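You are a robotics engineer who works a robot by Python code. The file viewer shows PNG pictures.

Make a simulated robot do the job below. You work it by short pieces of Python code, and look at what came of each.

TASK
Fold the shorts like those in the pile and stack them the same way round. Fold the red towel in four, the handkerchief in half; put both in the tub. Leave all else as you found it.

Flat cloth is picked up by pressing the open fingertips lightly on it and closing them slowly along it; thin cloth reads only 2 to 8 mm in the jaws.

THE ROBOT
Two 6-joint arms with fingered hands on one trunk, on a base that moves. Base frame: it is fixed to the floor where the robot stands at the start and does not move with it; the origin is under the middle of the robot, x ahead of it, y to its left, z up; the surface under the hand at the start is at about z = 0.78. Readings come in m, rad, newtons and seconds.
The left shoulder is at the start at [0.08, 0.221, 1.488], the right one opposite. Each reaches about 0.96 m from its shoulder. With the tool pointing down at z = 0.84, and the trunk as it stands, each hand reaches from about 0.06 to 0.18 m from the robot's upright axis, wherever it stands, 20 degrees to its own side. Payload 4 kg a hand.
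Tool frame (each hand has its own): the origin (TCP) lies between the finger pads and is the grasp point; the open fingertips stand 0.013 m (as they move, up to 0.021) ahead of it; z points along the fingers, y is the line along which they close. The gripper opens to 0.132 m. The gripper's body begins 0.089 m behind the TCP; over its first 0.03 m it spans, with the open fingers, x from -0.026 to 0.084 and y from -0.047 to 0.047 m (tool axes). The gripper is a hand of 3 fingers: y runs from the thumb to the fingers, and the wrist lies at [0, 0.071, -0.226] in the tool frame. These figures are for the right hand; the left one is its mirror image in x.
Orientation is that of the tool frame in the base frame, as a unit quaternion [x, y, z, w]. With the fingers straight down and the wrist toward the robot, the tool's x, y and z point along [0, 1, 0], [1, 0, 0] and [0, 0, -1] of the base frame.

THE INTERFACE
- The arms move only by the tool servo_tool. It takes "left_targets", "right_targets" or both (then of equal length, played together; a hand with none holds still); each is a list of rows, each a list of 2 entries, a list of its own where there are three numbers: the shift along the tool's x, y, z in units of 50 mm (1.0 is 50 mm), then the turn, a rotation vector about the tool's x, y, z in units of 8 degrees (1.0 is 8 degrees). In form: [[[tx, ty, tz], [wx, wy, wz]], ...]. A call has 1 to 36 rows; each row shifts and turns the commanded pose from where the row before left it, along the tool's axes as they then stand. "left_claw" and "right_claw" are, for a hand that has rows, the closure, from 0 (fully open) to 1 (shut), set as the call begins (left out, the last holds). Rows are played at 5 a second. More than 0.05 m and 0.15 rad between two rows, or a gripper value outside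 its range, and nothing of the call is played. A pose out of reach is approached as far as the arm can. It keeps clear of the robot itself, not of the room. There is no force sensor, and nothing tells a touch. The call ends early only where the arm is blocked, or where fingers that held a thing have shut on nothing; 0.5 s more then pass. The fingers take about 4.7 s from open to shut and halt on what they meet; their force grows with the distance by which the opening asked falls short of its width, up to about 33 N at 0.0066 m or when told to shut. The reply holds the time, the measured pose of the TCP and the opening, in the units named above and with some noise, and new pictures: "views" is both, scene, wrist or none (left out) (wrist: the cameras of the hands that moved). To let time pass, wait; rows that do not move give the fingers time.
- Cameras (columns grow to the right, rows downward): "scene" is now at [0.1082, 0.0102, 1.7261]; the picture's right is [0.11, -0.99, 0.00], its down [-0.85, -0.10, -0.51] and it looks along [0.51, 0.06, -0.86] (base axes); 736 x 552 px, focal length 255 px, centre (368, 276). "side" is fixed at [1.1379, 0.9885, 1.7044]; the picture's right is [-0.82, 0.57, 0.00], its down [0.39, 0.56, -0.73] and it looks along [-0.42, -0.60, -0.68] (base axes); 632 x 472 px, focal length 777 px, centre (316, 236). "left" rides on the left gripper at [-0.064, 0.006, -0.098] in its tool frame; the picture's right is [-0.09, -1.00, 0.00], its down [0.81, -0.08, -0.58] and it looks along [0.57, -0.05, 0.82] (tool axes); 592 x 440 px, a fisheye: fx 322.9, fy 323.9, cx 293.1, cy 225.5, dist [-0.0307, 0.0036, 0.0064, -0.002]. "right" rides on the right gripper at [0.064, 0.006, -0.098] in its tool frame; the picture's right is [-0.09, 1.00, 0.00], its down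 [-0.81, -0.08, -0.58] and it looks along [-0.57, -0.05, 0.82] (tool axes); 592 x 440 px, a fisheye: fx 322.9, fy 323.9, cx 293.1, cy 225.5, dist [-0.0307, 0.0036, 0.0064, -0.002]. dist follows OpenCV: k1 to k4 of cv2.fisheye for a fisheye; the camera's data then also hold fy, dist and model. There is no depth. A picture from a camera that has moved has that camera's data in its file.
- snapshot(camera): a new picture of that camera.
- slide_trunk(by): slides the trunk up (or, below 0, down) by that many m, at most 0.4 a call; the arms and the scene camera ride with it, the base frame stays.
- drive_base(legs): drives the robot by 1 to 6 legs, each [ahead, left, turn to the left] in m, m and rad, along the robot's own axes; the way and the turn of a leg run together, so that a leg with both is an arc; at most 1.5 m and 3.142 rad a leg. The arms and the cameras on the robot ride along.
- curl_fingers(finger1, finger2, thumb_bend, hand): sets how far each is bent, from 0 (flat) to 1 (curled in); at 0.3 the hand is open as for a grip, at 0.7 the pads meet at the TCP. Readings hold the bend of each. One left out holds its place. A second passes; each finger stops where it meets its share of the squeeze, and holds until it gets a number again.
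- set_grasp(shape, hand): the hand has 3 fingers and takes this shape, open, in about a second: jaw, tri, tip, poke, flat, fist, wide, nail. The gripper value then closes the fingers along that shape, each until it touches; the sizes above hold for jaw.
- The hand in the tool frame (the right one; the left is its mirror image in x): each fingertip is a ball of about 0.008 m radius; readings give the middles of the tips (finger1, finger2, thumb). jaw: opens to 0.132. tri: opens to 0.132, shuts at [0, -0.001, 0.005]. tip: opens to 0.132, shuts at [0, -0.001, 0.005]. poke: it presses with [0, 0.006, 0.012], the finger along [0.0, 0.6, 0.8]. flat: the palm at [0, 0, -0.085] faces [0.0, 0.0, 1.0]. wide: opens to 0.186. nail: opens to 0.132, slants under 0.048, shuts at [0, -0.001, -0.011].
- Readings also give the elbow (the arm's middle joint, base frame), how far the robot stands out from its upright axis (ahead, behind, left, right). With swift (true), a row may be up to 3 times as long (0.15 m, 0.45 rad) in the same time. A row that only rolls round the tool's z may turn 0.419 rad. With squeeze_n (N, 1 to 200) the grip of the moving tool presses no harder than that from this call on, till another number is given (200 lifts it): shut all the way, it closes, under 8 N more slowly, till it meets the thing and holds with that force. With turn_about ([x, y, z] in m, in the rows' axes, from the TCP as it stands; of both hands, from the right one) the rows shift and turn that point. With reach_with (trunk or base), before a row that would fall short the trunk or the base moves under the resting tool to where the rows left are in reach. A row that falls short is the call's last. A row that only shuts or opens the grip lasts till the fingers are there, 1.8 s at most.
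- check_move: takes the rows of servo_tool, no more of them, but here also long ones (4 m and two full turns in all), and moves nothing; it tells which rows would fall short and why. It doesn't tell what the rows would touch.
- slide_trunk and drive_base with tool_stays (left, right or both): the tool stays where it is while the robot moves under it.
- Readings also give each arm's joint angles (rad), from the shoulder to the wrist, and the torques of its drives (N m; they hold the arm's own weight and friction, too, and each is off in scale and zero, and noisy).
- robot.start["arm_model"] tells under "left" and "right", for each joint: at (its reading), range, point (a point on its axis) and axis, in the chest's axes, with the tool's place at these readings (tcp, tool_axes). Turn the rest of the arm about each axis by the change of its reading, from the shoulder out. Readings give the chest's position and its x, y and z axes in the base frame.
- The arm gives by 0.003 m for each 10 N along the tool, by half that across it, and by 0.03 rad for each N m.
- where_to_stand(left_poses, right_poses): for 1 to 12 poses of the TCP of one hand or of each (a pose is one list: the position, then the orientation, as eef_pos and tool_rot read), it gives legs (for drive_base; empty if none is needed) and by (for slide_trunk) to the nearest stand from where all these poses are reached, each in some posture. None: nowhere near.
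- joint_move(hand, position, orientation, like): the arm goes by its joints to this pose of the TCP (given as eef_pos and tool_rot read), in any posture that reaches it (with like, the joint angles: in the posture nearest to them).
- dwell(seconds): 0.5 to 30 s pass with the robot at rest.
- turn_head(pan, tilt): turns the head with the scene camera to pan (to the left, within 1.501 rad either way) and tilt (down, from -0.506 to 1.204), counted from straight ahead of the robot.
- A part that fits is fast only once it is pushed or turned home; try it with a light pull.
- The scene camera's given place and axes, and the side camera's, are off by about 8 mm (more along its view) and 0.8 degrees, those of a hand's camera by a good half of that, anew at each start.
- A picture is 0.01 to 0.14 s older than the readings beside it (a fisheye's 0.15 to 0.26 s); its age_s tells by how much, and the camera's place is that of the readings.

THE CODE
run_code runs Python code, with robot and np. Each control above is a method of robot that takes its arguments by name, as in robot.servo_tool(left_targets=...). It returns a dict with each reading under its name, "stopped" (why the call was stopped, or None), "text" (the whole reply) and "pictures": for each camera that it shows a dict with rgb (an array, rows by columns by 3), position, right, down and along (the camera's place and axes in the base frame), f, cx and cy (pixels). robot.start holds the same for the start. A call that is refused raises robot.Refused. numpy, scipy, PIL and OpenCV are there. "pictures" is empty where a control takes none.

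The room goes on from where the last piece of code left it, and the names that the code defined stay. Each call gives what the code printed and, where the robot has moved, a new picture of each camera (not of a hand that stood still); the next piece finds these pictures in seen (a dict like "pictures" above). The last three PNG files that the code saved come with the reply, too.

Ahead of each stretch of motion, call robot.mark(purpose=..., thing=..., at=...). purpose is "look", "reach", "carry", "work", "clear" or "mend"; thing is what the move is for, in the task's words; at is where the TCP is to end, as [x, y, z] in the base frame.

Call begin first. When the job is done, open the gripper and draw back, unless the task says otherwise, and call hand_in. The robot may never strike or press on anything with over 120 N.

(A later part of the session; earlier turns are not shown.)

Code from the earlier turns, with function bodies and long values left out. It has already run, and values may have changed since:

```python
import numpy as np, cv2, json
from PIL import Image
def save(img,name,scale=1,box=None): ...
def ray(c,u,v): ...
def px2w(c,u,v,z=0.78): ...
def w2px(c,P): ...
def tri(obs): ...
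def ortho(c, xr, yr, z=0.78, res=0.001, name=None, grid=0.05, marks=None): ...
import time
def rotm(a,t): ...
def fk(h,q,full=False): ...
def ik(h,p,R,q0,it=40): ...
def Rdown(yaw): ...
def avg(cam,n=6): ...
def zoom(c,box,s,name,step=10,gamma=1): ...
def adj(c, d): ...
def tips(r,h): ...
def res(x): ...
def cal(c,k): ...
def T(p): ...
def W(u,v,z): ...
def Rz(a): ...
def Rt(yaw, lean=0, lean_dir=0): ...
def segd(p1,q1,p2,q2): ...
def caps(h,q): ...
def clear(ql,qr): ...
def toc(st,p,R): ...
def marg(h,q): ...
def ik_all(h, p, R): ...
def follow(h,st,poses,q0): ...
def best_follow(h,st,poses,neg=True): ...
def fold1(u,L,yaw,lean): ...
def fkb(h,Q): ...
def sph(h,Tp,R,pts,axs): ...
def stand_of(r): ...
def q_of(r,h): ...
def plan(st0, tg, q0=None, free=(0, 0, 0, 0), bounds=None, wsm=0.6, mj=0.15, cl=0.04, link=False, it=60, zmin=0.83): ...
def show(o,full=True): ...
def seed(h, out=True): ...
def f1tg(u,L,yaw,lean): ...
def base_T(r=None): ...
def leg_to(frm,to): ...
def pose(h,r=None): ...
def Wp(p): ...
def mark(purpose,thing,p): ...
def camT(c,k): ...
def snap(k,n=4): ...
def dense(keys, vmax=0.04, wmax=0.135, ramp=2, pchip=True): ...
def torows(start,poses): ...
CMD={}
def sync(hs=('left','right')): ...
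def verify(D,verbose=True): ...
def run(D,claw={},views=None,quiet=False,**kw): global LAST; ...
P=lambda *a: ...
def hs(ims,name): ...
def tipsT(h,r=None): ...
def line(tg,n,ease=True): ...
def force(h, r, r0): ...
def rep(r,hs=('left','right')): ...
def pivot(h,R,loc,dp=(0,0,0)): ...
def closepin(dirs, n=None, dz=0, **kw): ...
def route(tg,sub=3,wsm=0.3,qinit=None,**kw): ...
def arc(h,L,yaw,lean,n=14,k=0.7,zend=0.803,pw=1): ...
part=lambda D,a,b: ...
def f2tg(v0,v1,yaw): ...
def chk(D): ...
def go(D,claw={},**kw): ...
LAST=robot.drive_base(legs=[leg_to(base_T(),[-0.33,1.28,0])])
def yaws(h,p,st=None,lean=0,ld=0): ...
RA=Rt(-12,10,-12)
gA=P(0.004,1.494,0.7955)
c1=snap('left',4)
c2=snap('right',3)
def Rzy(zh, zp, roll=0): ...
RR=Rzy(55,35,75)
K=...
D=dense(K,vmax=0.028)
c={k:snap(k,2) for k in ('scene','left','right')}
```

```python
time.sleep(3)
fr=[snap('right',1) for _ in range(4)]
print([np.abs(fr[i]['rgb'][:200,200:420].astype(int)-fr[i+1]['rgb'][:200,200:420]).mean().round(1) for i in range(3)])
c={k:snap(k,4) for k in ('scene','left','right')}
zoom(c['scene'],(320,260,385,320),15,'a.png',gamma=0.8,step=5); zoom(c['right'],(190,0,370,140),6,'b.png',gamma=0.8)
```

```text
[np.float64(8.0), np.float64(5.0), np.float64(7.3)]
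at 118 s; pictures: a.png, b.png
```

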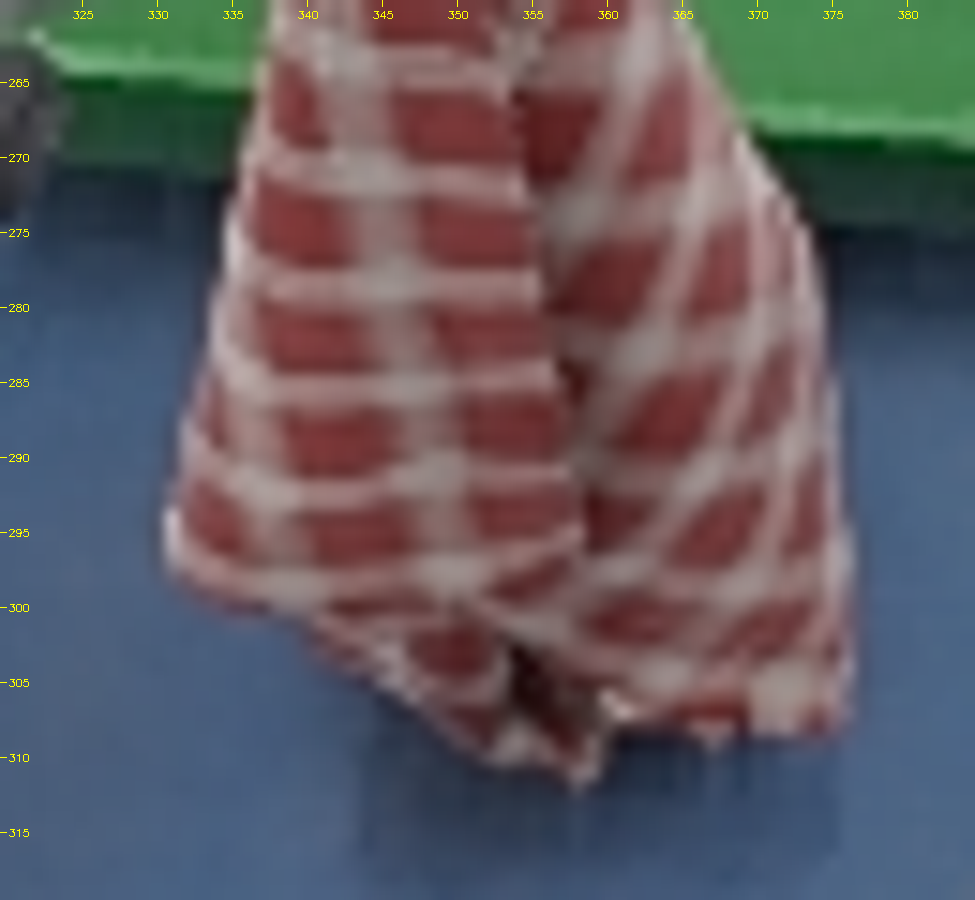

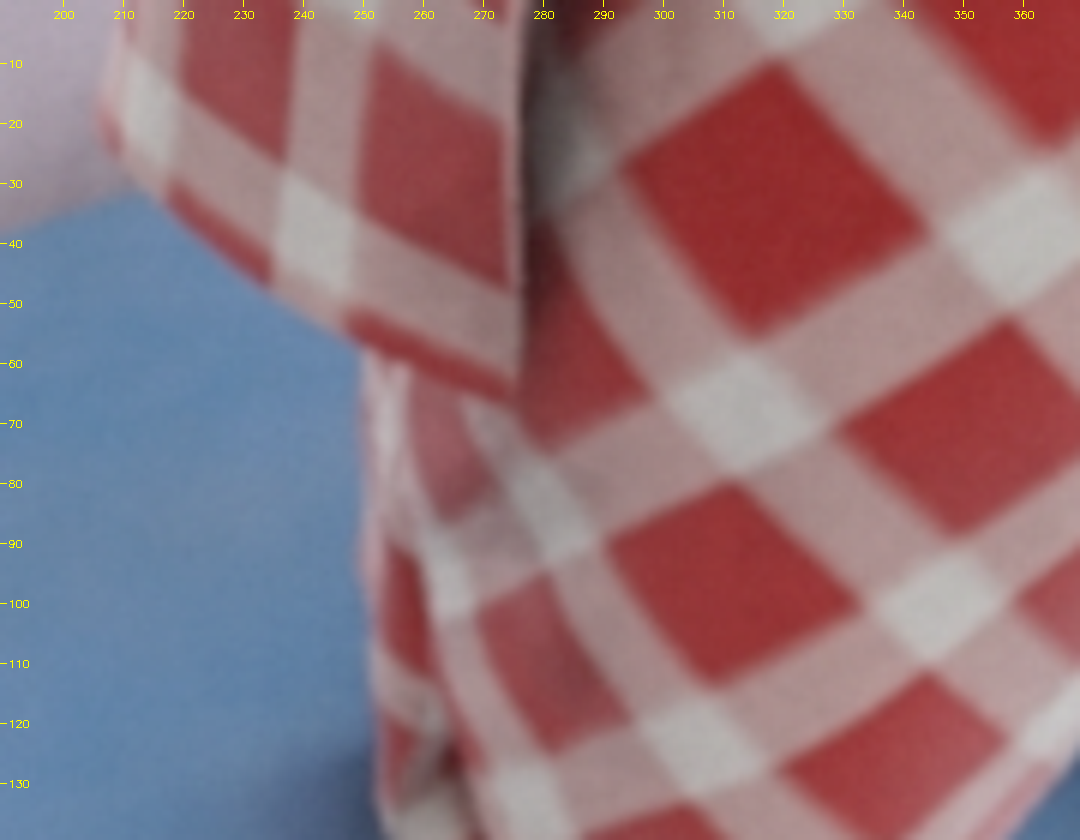

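```python
for n,a,b in (('w1',(349.5,297.5),(242,39)),('w2',(339,298.3),(214,18)),('D',(358.5,296.5),(275.5,67)),('e',(357.5,291.5),(275,21))):
    p,e=tri([(c['scene'],*a),(c['right'],*b)]); print(n,p,round(e[0],4))
cand=[(358,273.5),(362.5,282.5),(366,291),(369,298),(360.5,297.5),(358.5,290),(363.5,304.5),(371.5,305.5),(356,301),(372,289),(366,272)]
for b in ((312,67),(359,37),(346,100),(306,123),(281,84),(283,20),(320,0)):
    L=sorted([(tri([(c['scene'],*a),(c['right'],*b)]),a) for a in cand],key=lambda x:x[0][1][0])[:4]
    print(b,[(a,p.round(3).tolist(),round(float(e[0]),4)) for (p,e),a in L])
print(c['right']['position'])
```

```text
w1 [0.1595 1.3945 0.9744] 0.0006
w2 [0.1511 1.4304 0.977 ] 0.0002
D [0.173  1.3646 0.9623] 0.0013
e [0.169  1.3656 1.0079] 0.0007
(312, 67) [((366, 291), [0.187, 1.339, 0.98], 0.0001), ((358.5, 290), [0.211, 1.369, 0.944], 0.0034), ((372, 289), [0.177, 1.319, 1.005], 0.0068), ((369, 298), [0.161, 1.322, 1.001], 0.0094)]
(359, 37) [((358, 273.5), [0.269, 1.379, 0.959], 0.0005), ((372, 289), [0.179, 1.312, 1.03], 0.0086), ((362.5, 282.5), [0.224, 1.35, 0.99], 0.0092), ((366, 272), [0.251, 1.351, 0.987], 0.0101)]
(346, 100) [((372, 289), [0.212, 1.32, 0.953], 0.0005), ((362.5, 282.5), [0.275, 1.366, 0.876], 0.0024), ((366, 291), [0.226, 1.34, 0.923], 0.0091), ((358.5, 290), [0.259, 1.372, 0.872], 0.0149)]
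(306, 123) [((369, 298), [0.187, 1.329, 0.925], 0.0002), ((360.5, 297.5), [0.221, 1.367, 0.857], 0.0025), ((356, 301), [0.229, 1.385, 0.825], 0.0117), ((358.5, 290), [0.25, 1.382, 0.835], 0.0118)]
(281, 84) [((360.5, 297.5), [0.176, 1.358, 0.947], 0.0009), ((369, 298), [0.155, 1.325, 0.99], 0.0013), ((356, 301), [0.18, 1.375, 0.925], 0.009), ((371.5, 305.5), [0.134, 1.312, 1.005], 0.0102)]
(283, 20) [((358.5, 290), [0.174, 1.363, 1.01], 0.0002), ((366, 291), [0.158, 1.336, 1.032], 0.0023), ((369, 298), [0.138, 1.32, 1.043], 0.0069), ((372, 289), [0.152, 1.317, 1.05], 0.0084)]
(320, 0) [((362.5, 282.5), [0.192, 1.351, 1.03], 0.0009), ((372, 289), [0.158, 1.314, 1.057], 0.0012), ((366, 291), [0.163, 1.331, 1.044], 0.0088), ((358, 273.5), [0.224, 1.376, 1.014], 0.0111)]
[0.0717 1.2108 1.1346]
at 118 s; pictures: none, as the robot has not moved
```

```python
st=stand_of(LAST)-[0.005,0.003,0,0]
for z in (0.985,1.06):
  for zp in (0,15,30,45):
    o=[]
    for zh in (50,60,70,80,90,100,110):
        s=[q for q in ik_all('right',*toc(st,P(0.168,1.38,z),Rzy(zh,zp,90))) if q[5]<0]
        o.append('%d:%s'%(zh,'%.2f'%max(marg('right',q) for q in s) if s else '--'))
    print(z,zp,o)
print(Rzy(90,0,90).round(2))
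```

```text
0.985 0 ['50:0.74', '60:0.52', '70:0.34', '80:--', '90:--', '100:--', '110:--']
0.985 15 ['50:0.80', '60:0.58', '70:0.39', '80:0.23', '90:0.12', '100:--', '110:--']
0.985 30 ['50:0.76', '60:0.55', '70:0.37', '80:0.22', '90:0.10', '100:0.03', '110:--']
0.985 45 ['50:0.63', '60:0.46', '70:0.30', '80:0.17', '90:0.06', '100:--', '110:--']
1.06 0 ['50:0.77', '60:0.53', '70:0.32', '80:0.14', '90:--', '100:--', '110:--']
1.06 15 ['50:0.77', '60:0.54', '70:0.33', '80:0.16', '90:0.00', '100:--', '110:--']
1.06 30 ['50:0.67', '60:0.47', '70:0.28', '80:0.12', '90:--', '100:--', '110:--']
1.06 45 ['50:0.50', '60:0.34', '70:0.19', '80:0.04', '90:--', '100:--', '110:--']
[[-0.  1.  0.]
 [ 0. -0.  1.]
 [ 1.  0. -0.]]
at 118 s; pictures: none, as the robot has not moved
```

```python
sync(); RR=Rzy(72,8,90)
K=route({'left':[(P(0.2,1.40,1.33),Rz(-35)@CMD['left'][1],(10,10,10))],'right':[(P(0.112,1.30,1.045),RR,30)]},sub=3,wsm=1.0,mj=0.08)
mark('reach','red towel',K['right'][-1][0])
go(dense(K,vmax=0.015,wmax=0.06,ramp=3))
time.sleep(2)
c={k:snap(k,1) for k in ('scene','left','right')}
zoom(c['scene'],(315,210,415,330),9,'a.png',gamma=0.8,step=5); zoom(c['right'],(130,0,450,300),4,'b.png',gamma=0.8,step=20)
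```

```text
left plan err 0.0016 rot dev [13.  8.  8.] end dev [-13.   8.   8.]
right plan err 0.0 rot dev [0. 0. 0.] end dev [-0. -0. -0.]
left rows 13 ikerr 0.0001 margin 0.03 max dq 0.04 qend [ 0.35  0.2   2.11  1.09 -1.98 -0.9 ]
right rows 13 ikerr 0.0002 margin 0.12 max dq 0.05 qend [-0.06 -0.02  1.44  1.41 -1.88 -0.11]
clear 0.213 lowest arm z {'left': np.float64(1.099), 'right': np.float64(0.994)}
t 121.6 stopped None stand [-0.325  1.269 -0.586  0.056]
  left [0.2    1.4004 1.3303] z [ 0.35 -0.93  0.08] y [0.   0.08 1.  ] open 0.0 q [ 0.35  0.19  2.12  1.09 -1.97 -0.9 ] tq [ 1.98 14.77  5.05  1.07  0.46  0.11]
  right [0.1117 1.2999 1.0445] z [ 0.31  0.94 -0.14] y [ 0.95 -0.31 -0.  ] open 0.0525 q [-0.06 -0.03  1.44  1.41 -1.88 -0.11] tq [ 0.26  6.88  7.52  0.77 -0.01 -0.27]
    left off mm [-0.   0.4  0.3] deg [-0.1 -0.   0.4] tips [ 0.0014  0.0048 -0.0038  0.0001 -0.0057  0.0018]
    right off mm [-0.3 -0.1 -0.5] deg [-0.   0.3  0. ] tips [ 0.0332  0.005   0.0342  0.0046 -0.0354  0.0037]
at 123 s; pictures: scene, right, left, side, a.png, b.png
```

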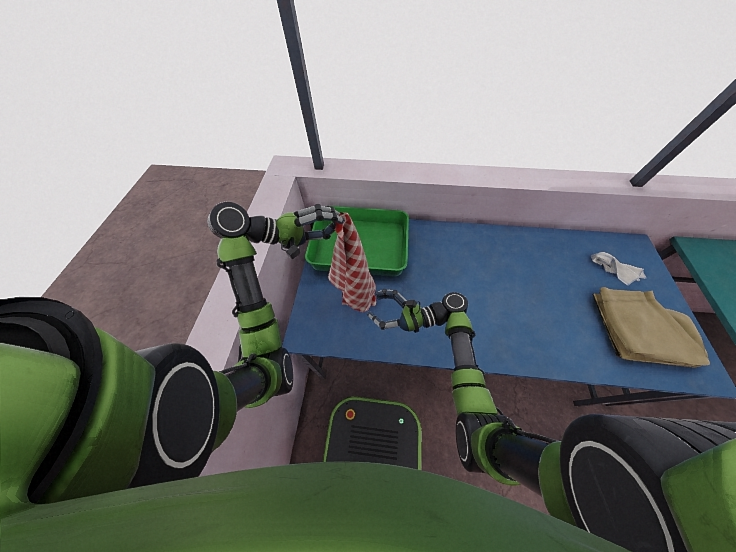

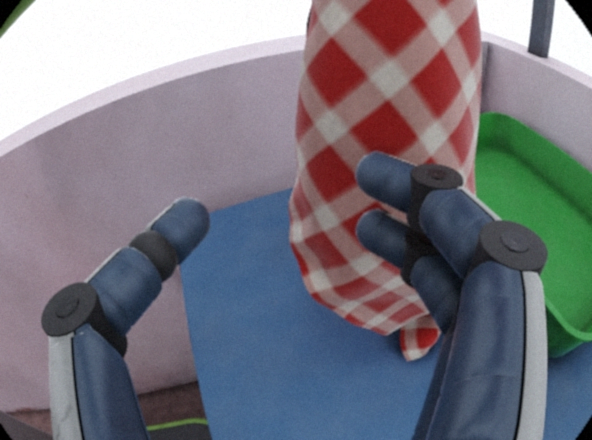

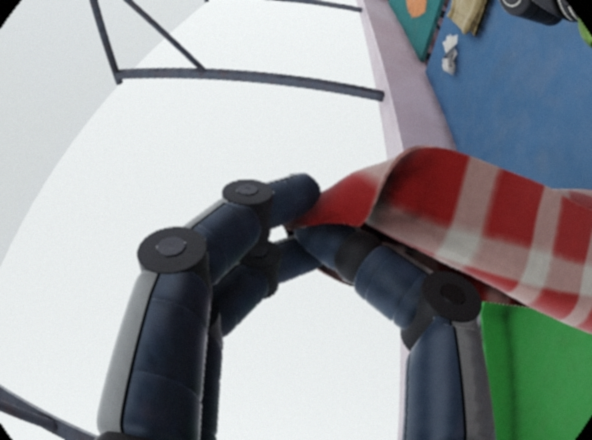

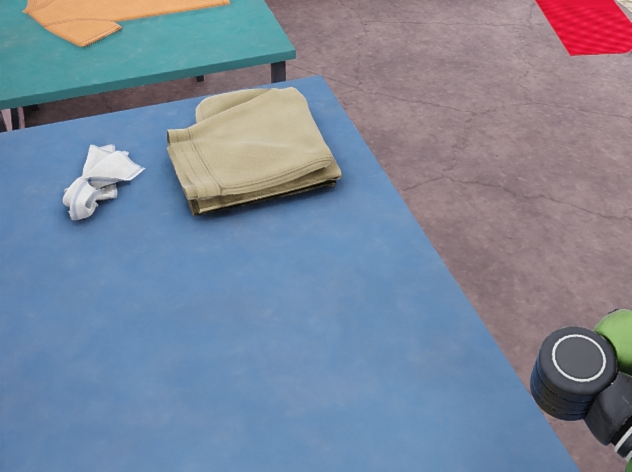

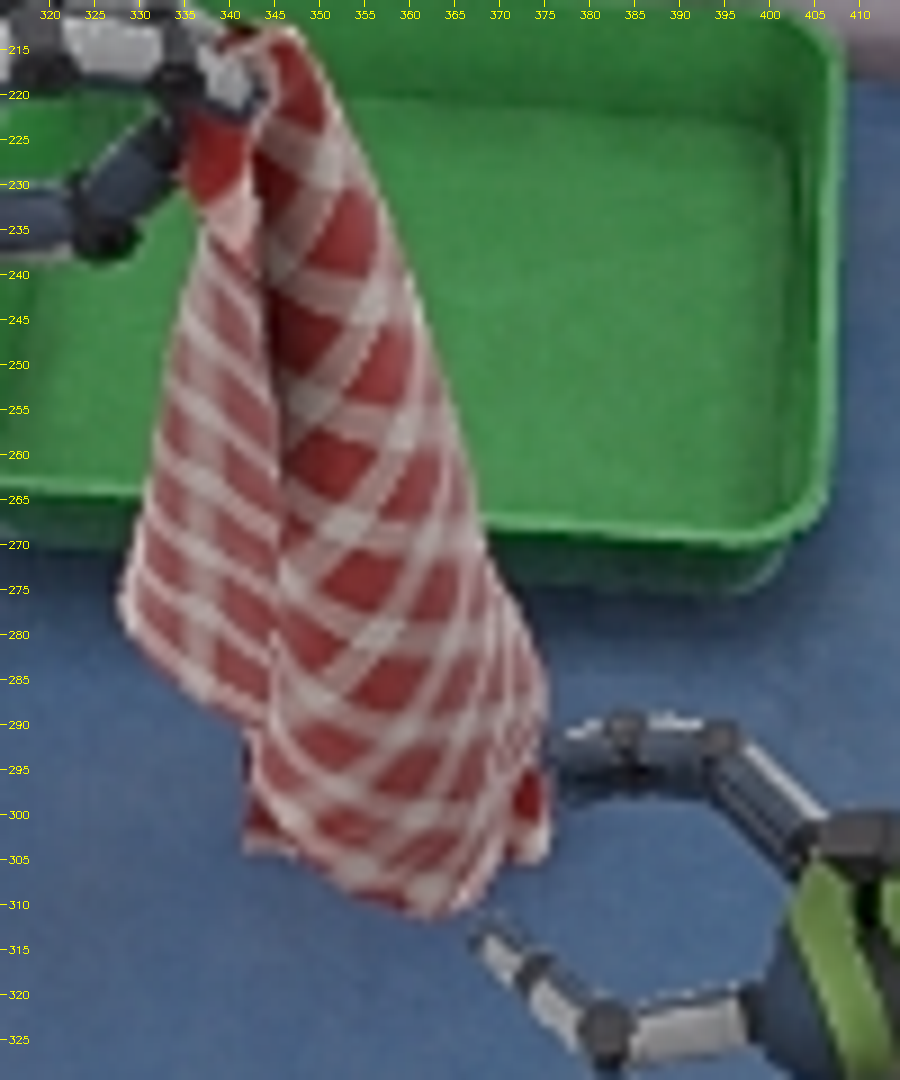

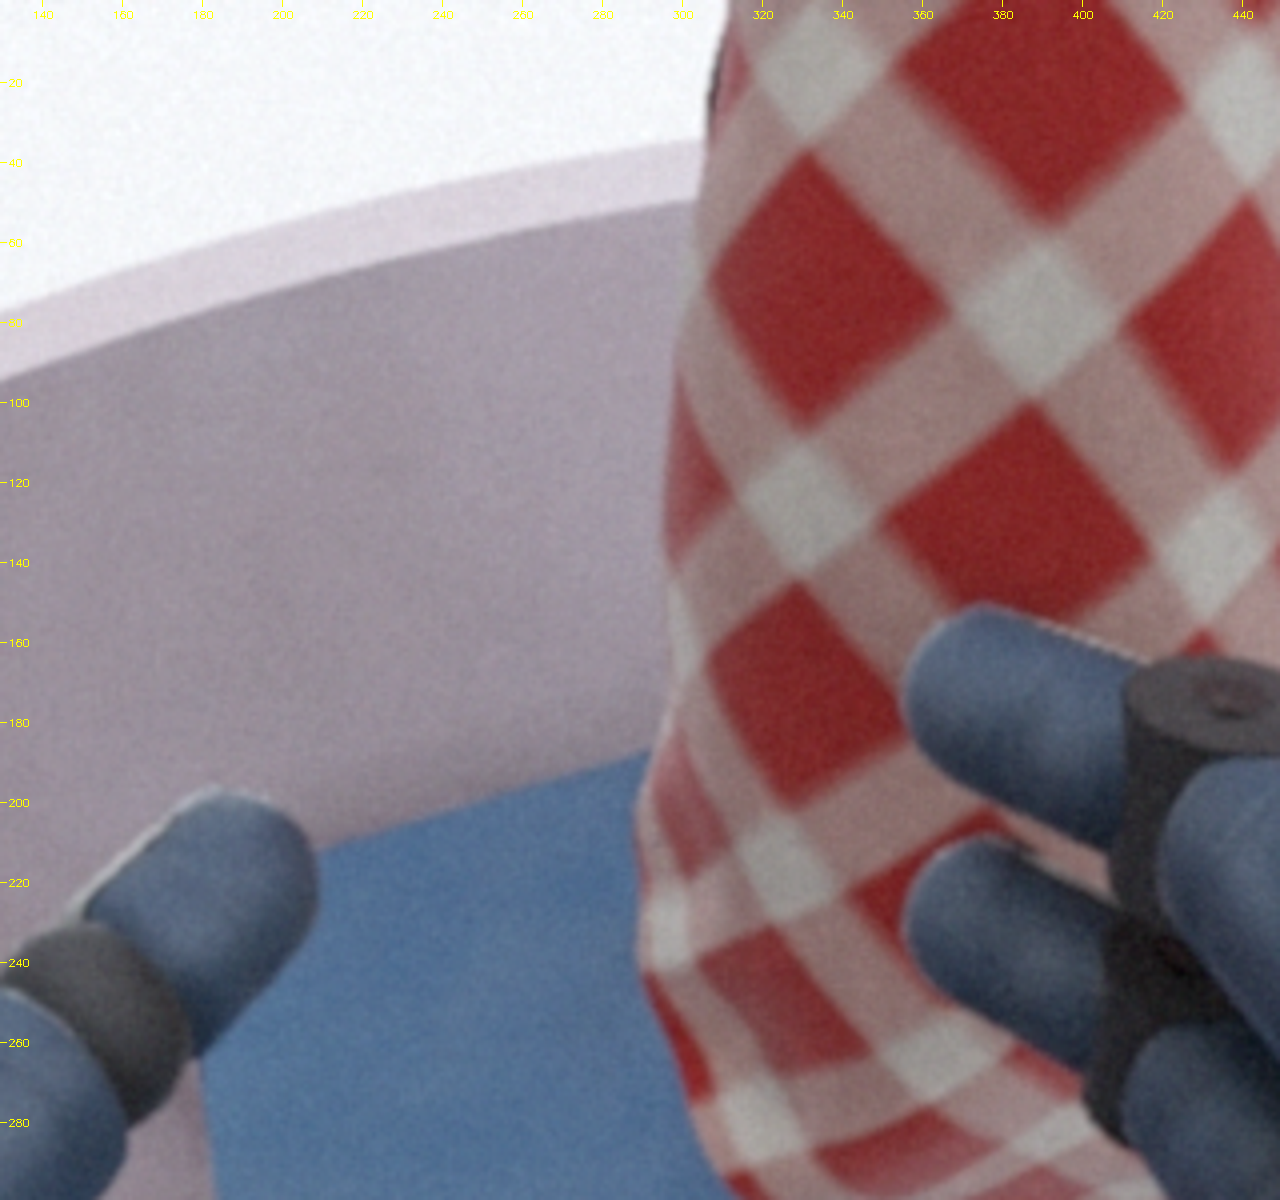

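```python
cand=[(357,280),(350,286),(364,289),(353.5,297),(353,268),(362.5,270),(360,300),(359.5,257.5),(347,274),(345.5,287),(355,307),(362,309),(367,283),(367,297),(348,302),(349,257)]
for b in ((388,79),(331,127),(432,137),(326,217),(333,13),(442,28),(367,263),(297,228),(322,283),(300,157)):
    L=sorted([(tri([(c['scene'],*a),(c['right'],*b)]),a) for a in cand],key=lambda x:x[0][1][0])[:3]
    print(b,[(a,p.round(3).tolist(),round(float(e[0]),4)) for (p,e),a in L])
for a in ((344.5,290.5),(345,283),(337,286),(329,279)):
    print(a,[px2w(c['scene'],*a,z).round(3) for z in (1.025,1.04,1.06)])
print(tipsT('right'))
```

```text
(388, 79) [((367, 283), [0.171, 1.331, 1.074], 0.0025), ((347, 274), [0.217, 1.403, 1.046], 0.0053), ((357, 280), [0.19, 1.365, 1.061], 0.006)]
(331, 127) [((345.5, 287), [0.178, 1.408, 1.016], 0.0005), ((350, 286), [0.175, 1.392, 1.025], 0.003), ((364, 289), [0.153, 1.341, 1.053], 0.0037)]
(432, 137) [((353, 268), [0.268, 1.396, 0.995], 0.0014), ((362.5, 270), [0.241, 1.36, 1.021], 0.0073), ((367, 283), [0.195, 1.331, 1.039], 0.0074)]
(326, 217) [((360, 300), [0.15, 1.356, 0.983], 0.0006), ((353.5, 297), [0.165, 1.382, 0.959], 0.0043), ((367, 297), [0.145, 1.331, 1.01], 0.0049)]
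(333, 13) [((347, 274), [0.18, 1.396, 1.099], 0.0006), ((367, 283), [0.15, 1.33, 1.106], 0.0012), ((357, 280), [0.162, 1.362, 1.102], 0.0012)]
(442, 28) [((359.5, 257.5), [0.246, 1.368, 1.094], 0.005), ((349, 257), [0.261, 1.398, 1.085], 0.0059), ((362.5, 270), [0.21, 1.346, 1.094], 0.0069)]
(367, 263) [((353.5, 297), [0.21, 1.394, 0.869], 0.002), ((360, 300), [0.186, 1.363, 0.91], 0.0029), ((367, 297), [0.174, 1.335, 0.953], 0.0034)]
(297, 228) [((355, 307), [0.133, 1.372, 0.963], 0.0029), ((348, 302), [0.149, 1.4, 0.942], 0.007), ((362, 309), [0.122, 1.346, 0.987], 0.0071)]
(322, 283) [((362, 309), [0.143, 1.35, 0.924], 0.0011), ((355, 307), [0.158, 1.379, 0.887], 0.0047), ((360, 300), [0.157, 1.355, 0.931], 0.0156)]
(300, 157) [((353.5, 297), [0.143, 1.376, 1.018], 0.0008), ((367, 297), [0.13, 1.329, 1.048], 0.0013), ((360, 300), [0.132, 1.351, 1.031], 0.0046)]
(344.5, 290.5) [array([0.159, 1.408, 1.025]), array([0.152, 1.405, 1.04 ]), array([0.142, 1.402, 1.06 ])]
(345, 283) [array([0.188, 1.41 , 1.025]), array([0.18 , 1.408, 1.04 ]), array([0.169, 1.404, 1.06 ])]
(337, 286) [array([0.174, 1.436, 1.025]), array([0.166, 1.433, 1.04 ]), array([0.156, 1.428, 1.06 ])]
(329, 279) [array([0.198, 1.468, 1.025]), array([0.19 , 1.464, 1.04 ]), array([0.179, 1.459, 1.06 ])]
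[[0.1454 1.2959 1.0554]
 [0.1451 1.292  1.031 ]
 [0.0792 1.3144 1.0446]]
at 123 s; pictures: none, as the robot has not moved
```

```python
sync(['right']); RR=Rzy(62,8,90); yf=0.053
def at_f(p,R=None): R=RR if R is None else R; return (P(*p)-R[:,1]*yf-R[:,2]*0.005,R)
K={'right':[CMD['right'],at_f((0.122,1.325,1.046)),at_f((0.125,1.368,1.047)),at_f((0.18,1.375,1.047))]}
go(dense(K,vmax=[0.012,0.012,0.008]),{'right':0.32})
time.sleep(2)
c={k:snap(k,1) for k in ('scene','right')}
zoom(c['scene'],(315,210,415,330),9,'a.png',gamma=0.8,step=5); save(c['right']['rgb'],'b.png',2)
print(tipsT('right'))
```

```text
right rows 18 ikerr 0.0002 margin 0.39 max dq 0.08 qend [-0.35 -0.04  1.46  1.48 -1.43 -0.04]
clear 0.172 lowest arm z {'left': np.float64(1.114), 'right': np.float64(0.994)}
t 127.1 stopped None stand [-0.325  1.269 -0.586  0.056]
  right [0.1311 1.396  1.0486] z [ 0.46  0.88 -0.14] y [ 0.88 -0.47  0.01] open 0.0901 q [-0.35 -0.04  1.46  1.48 -1.44 -0.05] tq [ 1.38  8.1   7.46  0.68 -0.18 -0.21]
    right off mm [0.2 0.5 0.9] deg [ 0.  -0.4  0.2] tips [ 0.0539  0.0048  0.0528  0.0048 -0.054   0.0049]
[[0.1817 1.3765 1.0601]
 [0.1793 1.3741 1.0359]
 [0.0856 1.4255 1.0476]]
at 128 s; pictures: scene, right, side, a.png, b.png
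```

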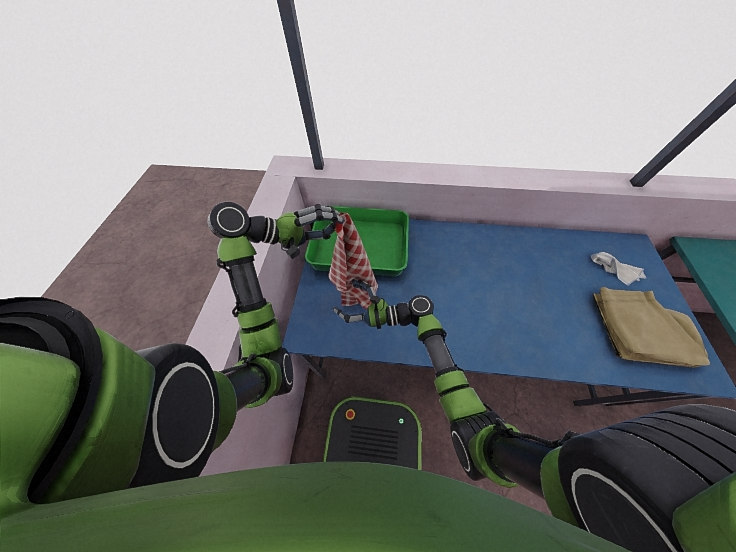

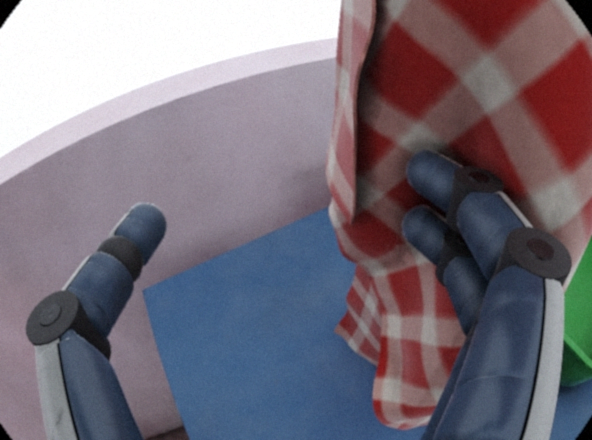

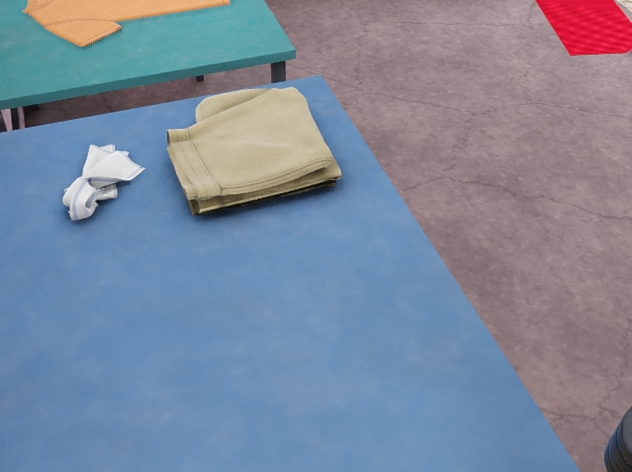

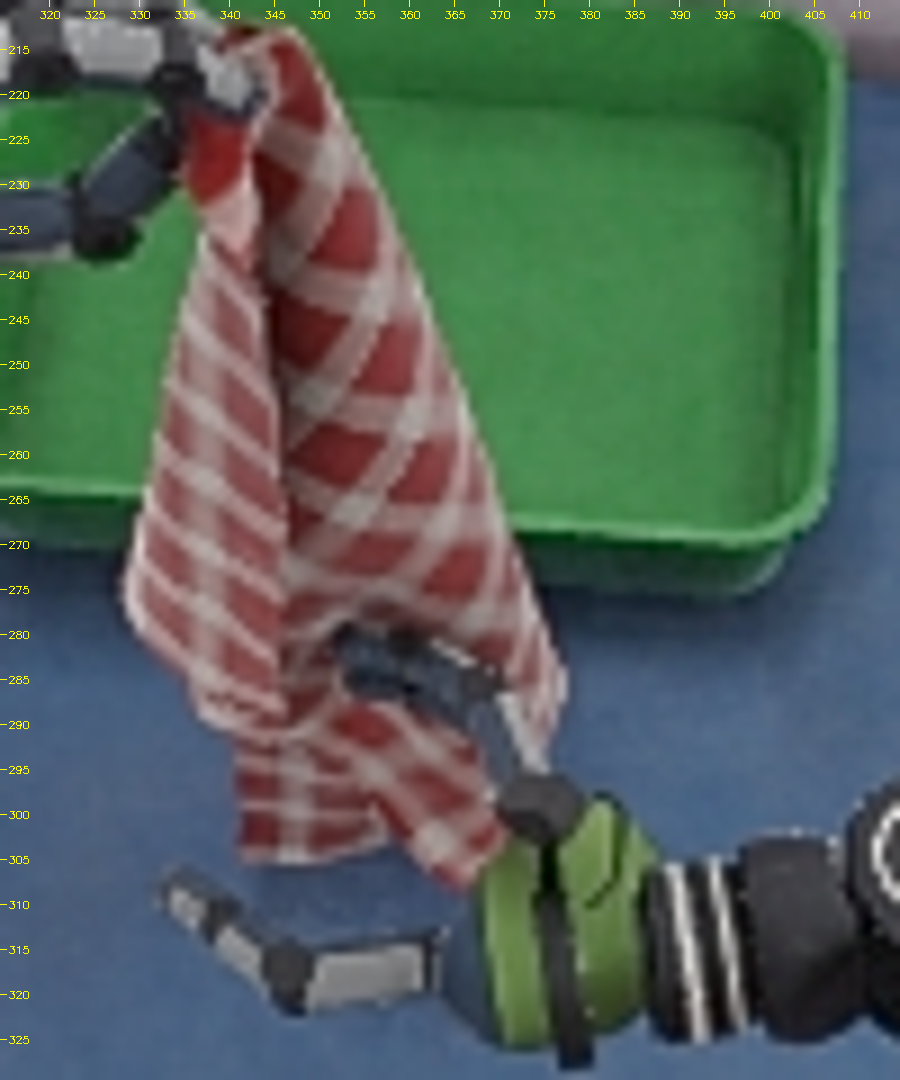

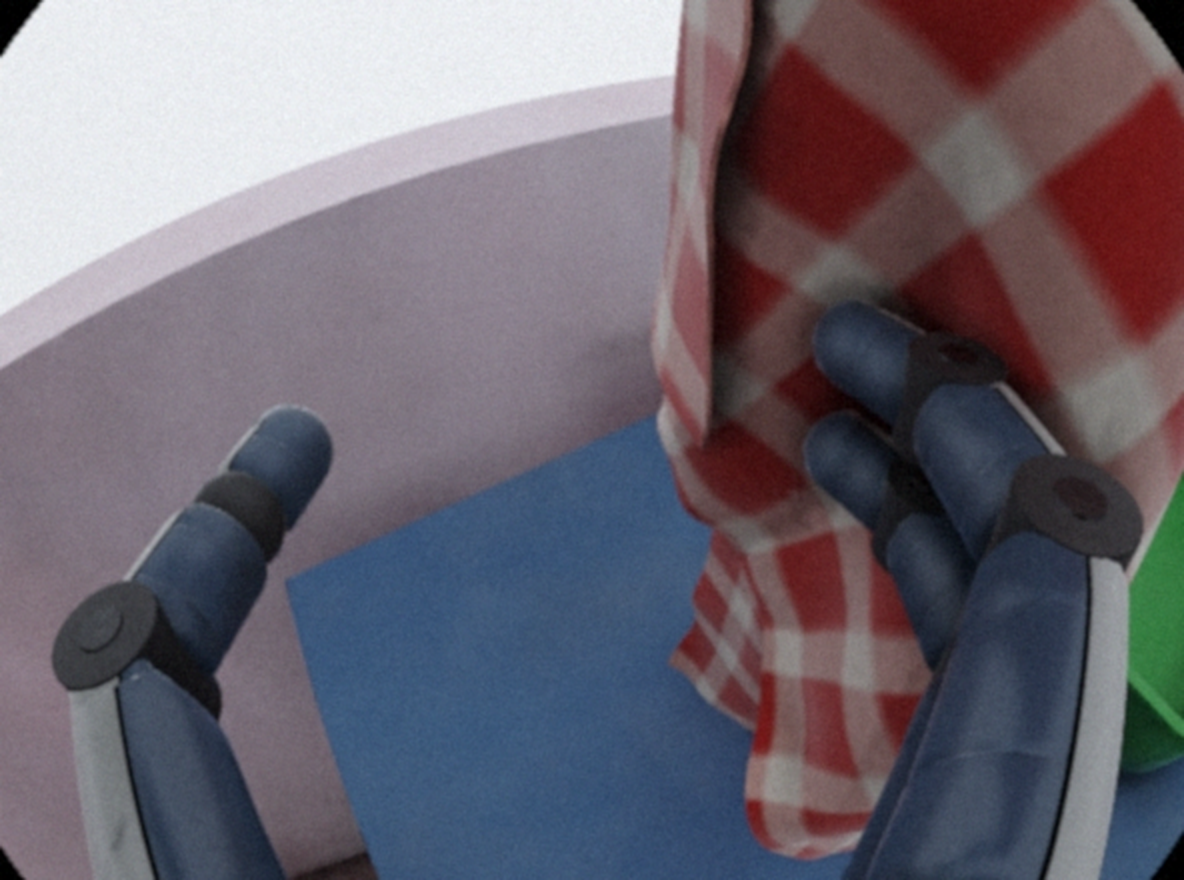

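```python
c={k:snap(k,3) for k in ('scene','right')}
zoom(c['right'],(300,60,460,300),5,'b.png',gamma=0.6,step=20); zoom(c['scene'],(322,262,372,312),18,'a.png',gamma=0.8,step=5)
p0,R0=pose('right')
for n,a,b in (('D',(346,290.3),(352,222)),('w1',(337.5,287),(334,178)),('C',(341,305),(335,331)),('wi',(353,277),(421,136))):
    p,e=tri([(c['scene'],*a),(c['right'],*b)]); print(n,p,round(e[0],4),'tool',R0.T@(p-p0))
```

```text
D [0.1658 1.4036 1.0196] 0.0022 tool [-0.0257  0.027   0.0266]
w1 [0.1749 1.4334 1.023 ] 0.0033 tool [-0.0182  0.0212  0.0565]
C [0.1886 1.4445 0.8315] 0.0008 tool [-0.2058  0.0271  0.0985]
wi [0.1859 1.3821 1.0697] 0.0029 tool [0.0225 0.0551 0.0103]
at 128 s; pictures: b.png, a.png
```

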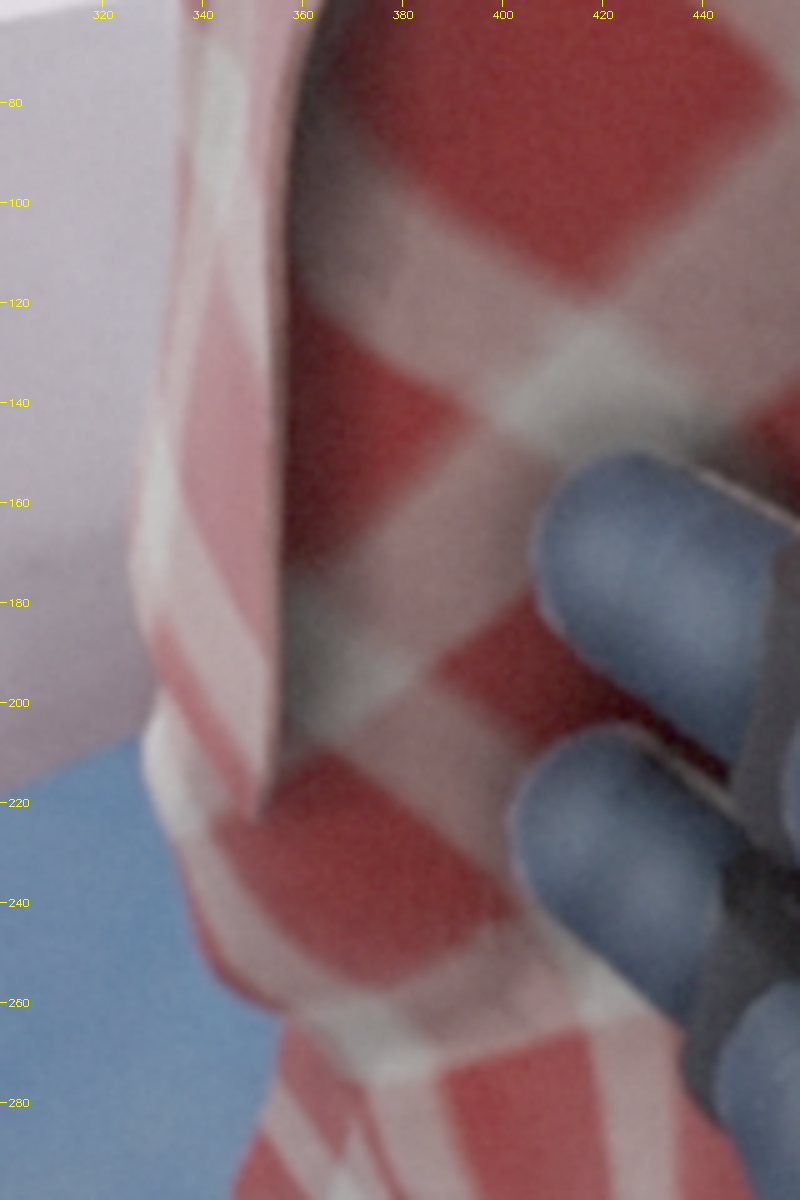

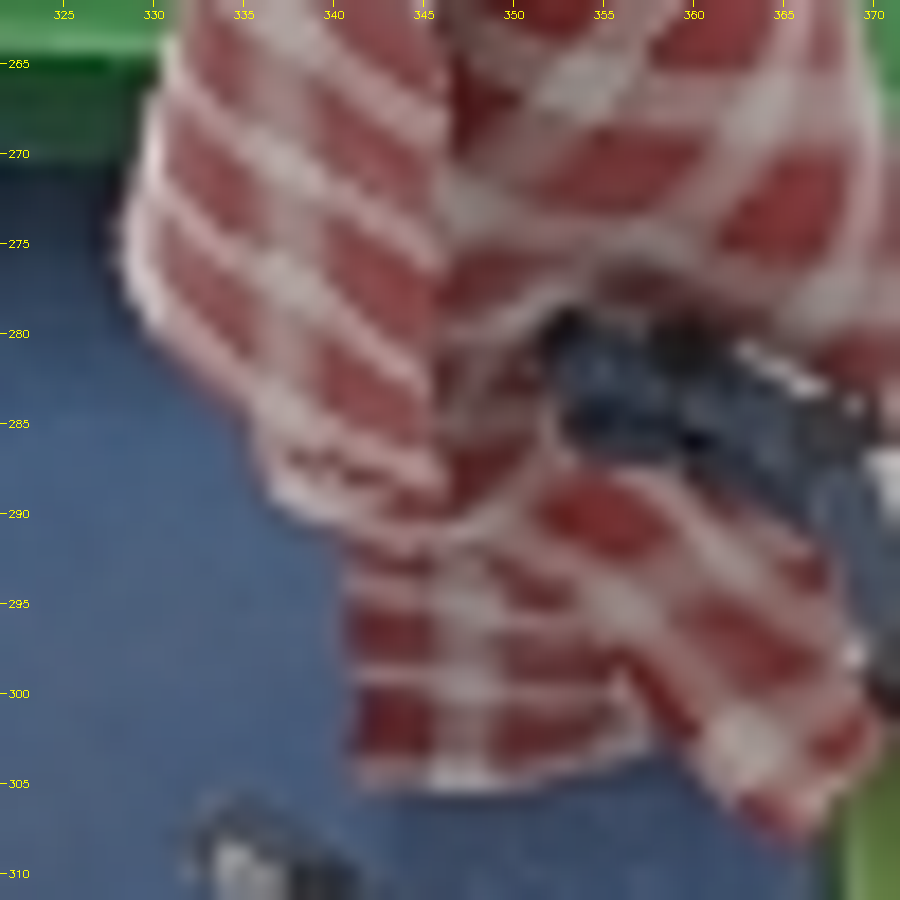

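```python
p0,R0=CMD['right']
K={'right':[CMD['right'],(p0+R0@P(-0.001,0.014,0.012),R0),(p0+R0@P(-0.002,0.018,0.044),R0)]}
go(dense(K,vmax=0.008,ramp=1))
time.sleep(1)
c={k:snap(k,2) for k in ('scene','right')}
zoom(c['right'],(180,40,500,300),4,'b.png',gamma=0.6,step=20); zoom(c['scene'],(312,252,372,312),15,'a.png',gamma=0.8,step=5)
```

```text
right rows 8 ikerr 0.0001 margin 0.57 max dq 0.03 qend [-0.39  0.09  1.29  1.49 -1.39 -0.08]
clear 0.184 lowest arm z {'left': np.float64(1.114), 'right': np.float64(0.989)}
t 130.2 stopped None stand [-0.325  1.269 -0.586  0.056]
  right [0.1673 1.4257 1.0403] z [ 0.46  0.88 -0.14] y [ 0.88 -0.47  0.01] open 0.0901 q [-0.39  0.09  1.29  1.49 -1.4  -0.09] tq [-0.1  10.25  7.47  0.75  0.03 -0.37]
    right off mm [0.2 0.4 0.7] deg [ 0.  -0.4  0.2] tips [ 0.0539  0.0048  0.0528  0.0048 -0.054   0.0049]
at 131 s; pictures: scene, right, side, b.png, a.png
```

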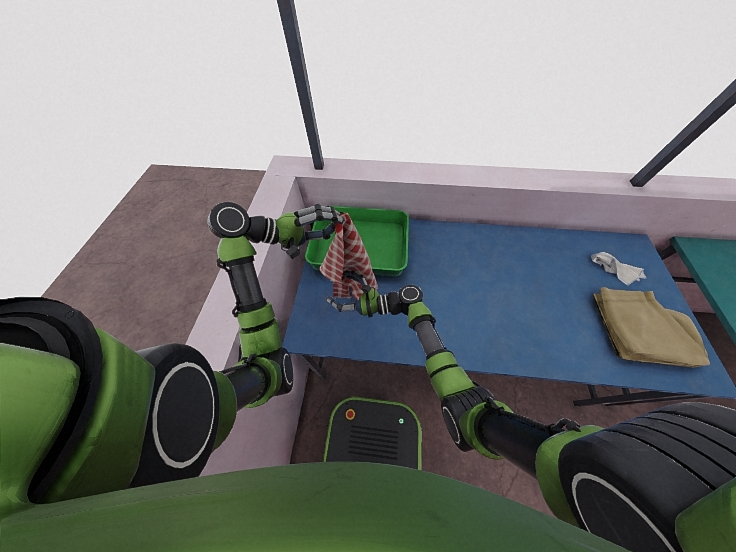

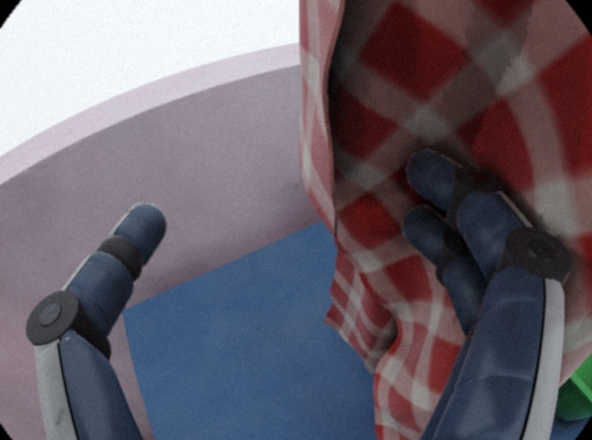

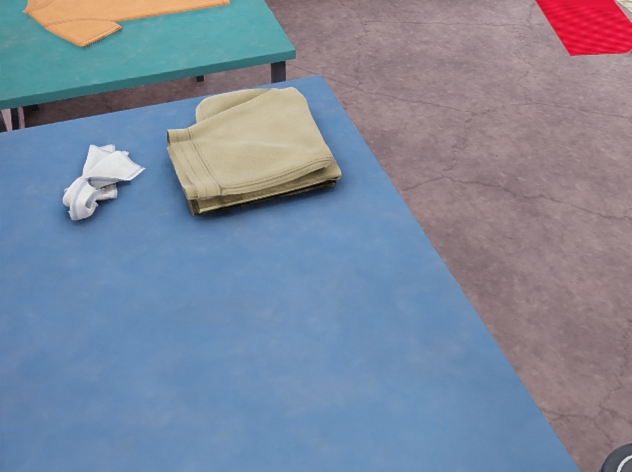

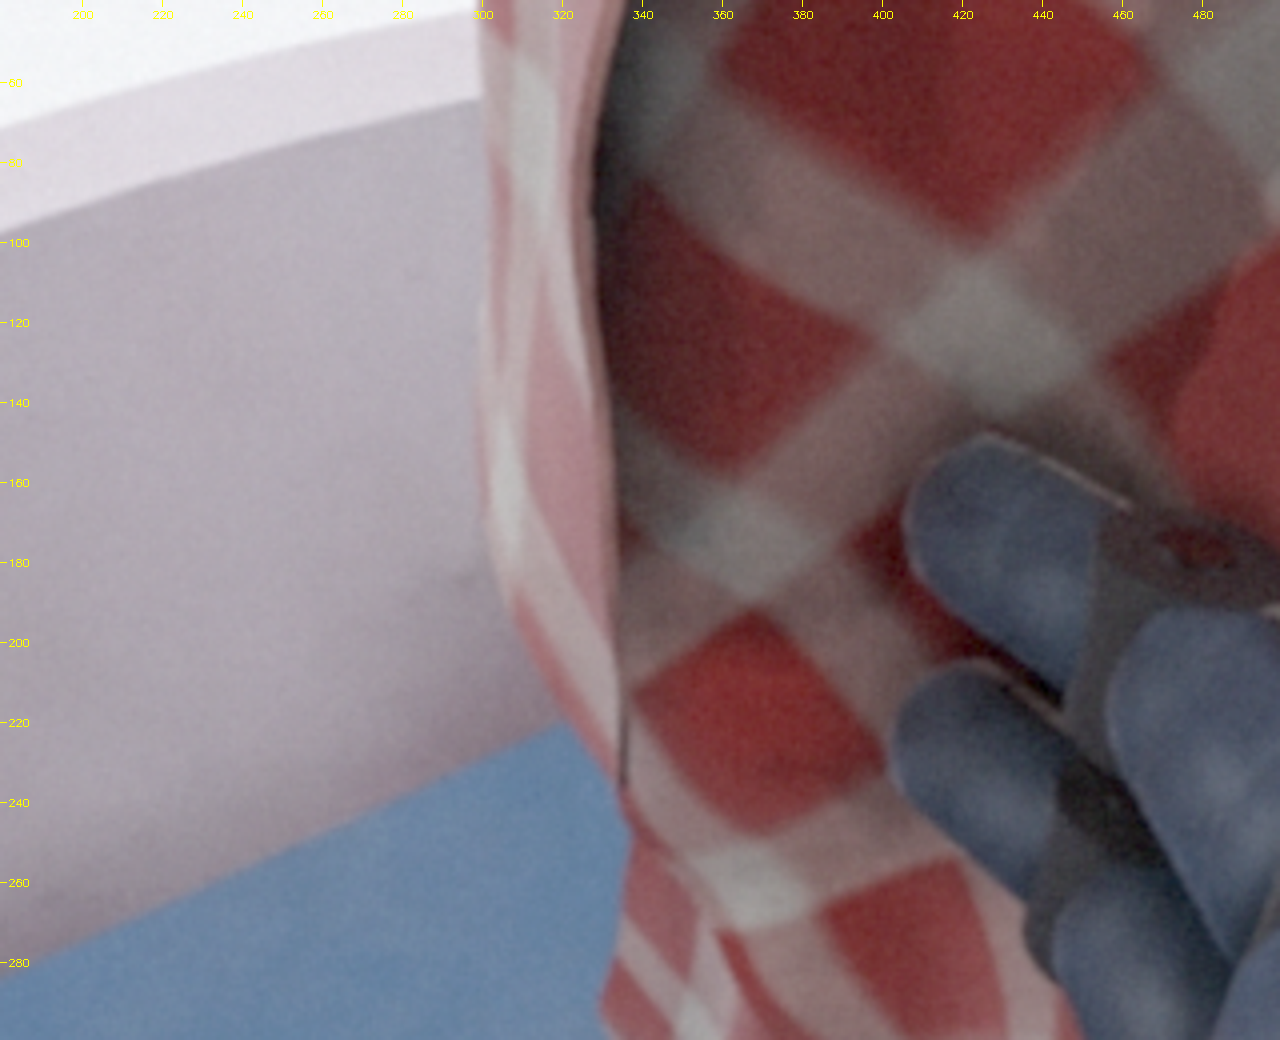

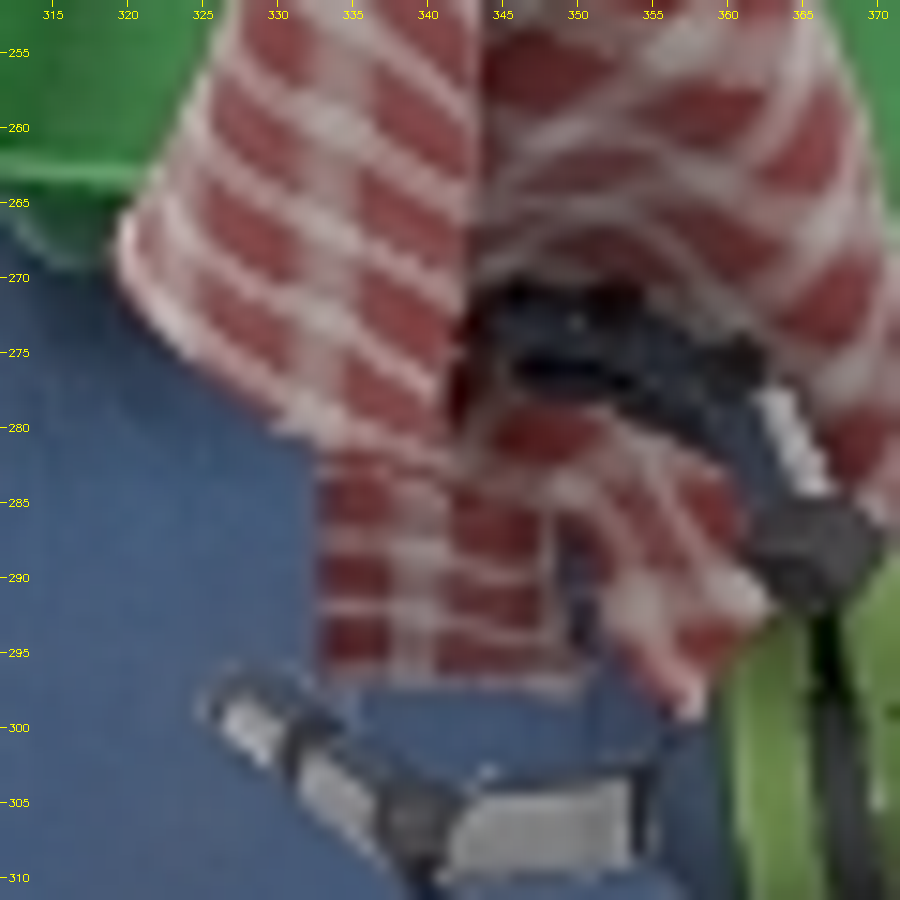

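```python
p0,R0=pose('right')
for n,a,b in (('D',(341.5,283),(335,238)),('w1',(333,279.5),(306,165)),('e',(341,277),(328,128))):
    p,e=tri([(c['scene'],*a),(c['right'],*b)]); print(n,p,round(e[0],4),'tool',R0.T@(p-p0))
print(w2px(c['scene'],tipsT('right')),w2px(c['right'],tipsT('right')))
```

```text
D [0.1894 1.4238 1.0186] 0.0009 tool [-0.0205  0.0203  0.0115]
w1 [0.1915 1.4509 1.0379] 0.0008 tool [0.0021 0.0096 0.0336]
e [0.1838 1.4192 1.0711] 0.0003 tool [ 0.0307  0.0178 -0.0023]
[[346.9303 271.5748]
 [348.119  275.8881]
 [327.9786 297.5053]] [[428.1187 167.3164]
 [418.3082 223.4832]
 [147.8085 219.7349]]
at 131 s; pictures: none, as the robot has not moved
```

```python
p0,R0=CMD['right']
go(line({'right':(p0+R0@P(0.003,0.016,0.032),R0)},7,ease=False),{'right':0.6})
time.sleep(1)
c={k:snap(k,2) for k in ('scene','right')}
zoom(c['right'],(150,40,470,320),4,'b.png',gamma=0.6,step=20); zoom(c['scene'],(307,245,367,305),15,'a.png',gamma=0.8,step=5)
```

```text
right rows 7 ikerr 0.0001 margin 0.62 max dq 0.02 qend [-0.41  0.2   1.15  1.51 -1.37 -0.11]
clear 0.170 lowest arm z {'left': np.float64(1.114), 'right': np.float64(0.988)}
t 133.0 stopped None stand [-0.325  1.269 -0.586  0.056]
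  right [0.1967 1.4469 1.0387] z [ 0.46  0.88 -0.14] y [ 0.88 -0.47  0.  ] open 0.0528 q [-0.41  0.2   1.15  1.5  -1.37 -0.13] tq [ 0.18 11.81  7.73  0.71 -0.03 -0.25]
    right off mm [0.4 0.8 0.6] deg [-0.1 -0.2  0.2] tips [ 0.0346  0.0053  0.0335  0.0045 -0.0357  0.004 ]
at 135 s; pictures: scene, right, side, b.png, a.png
```

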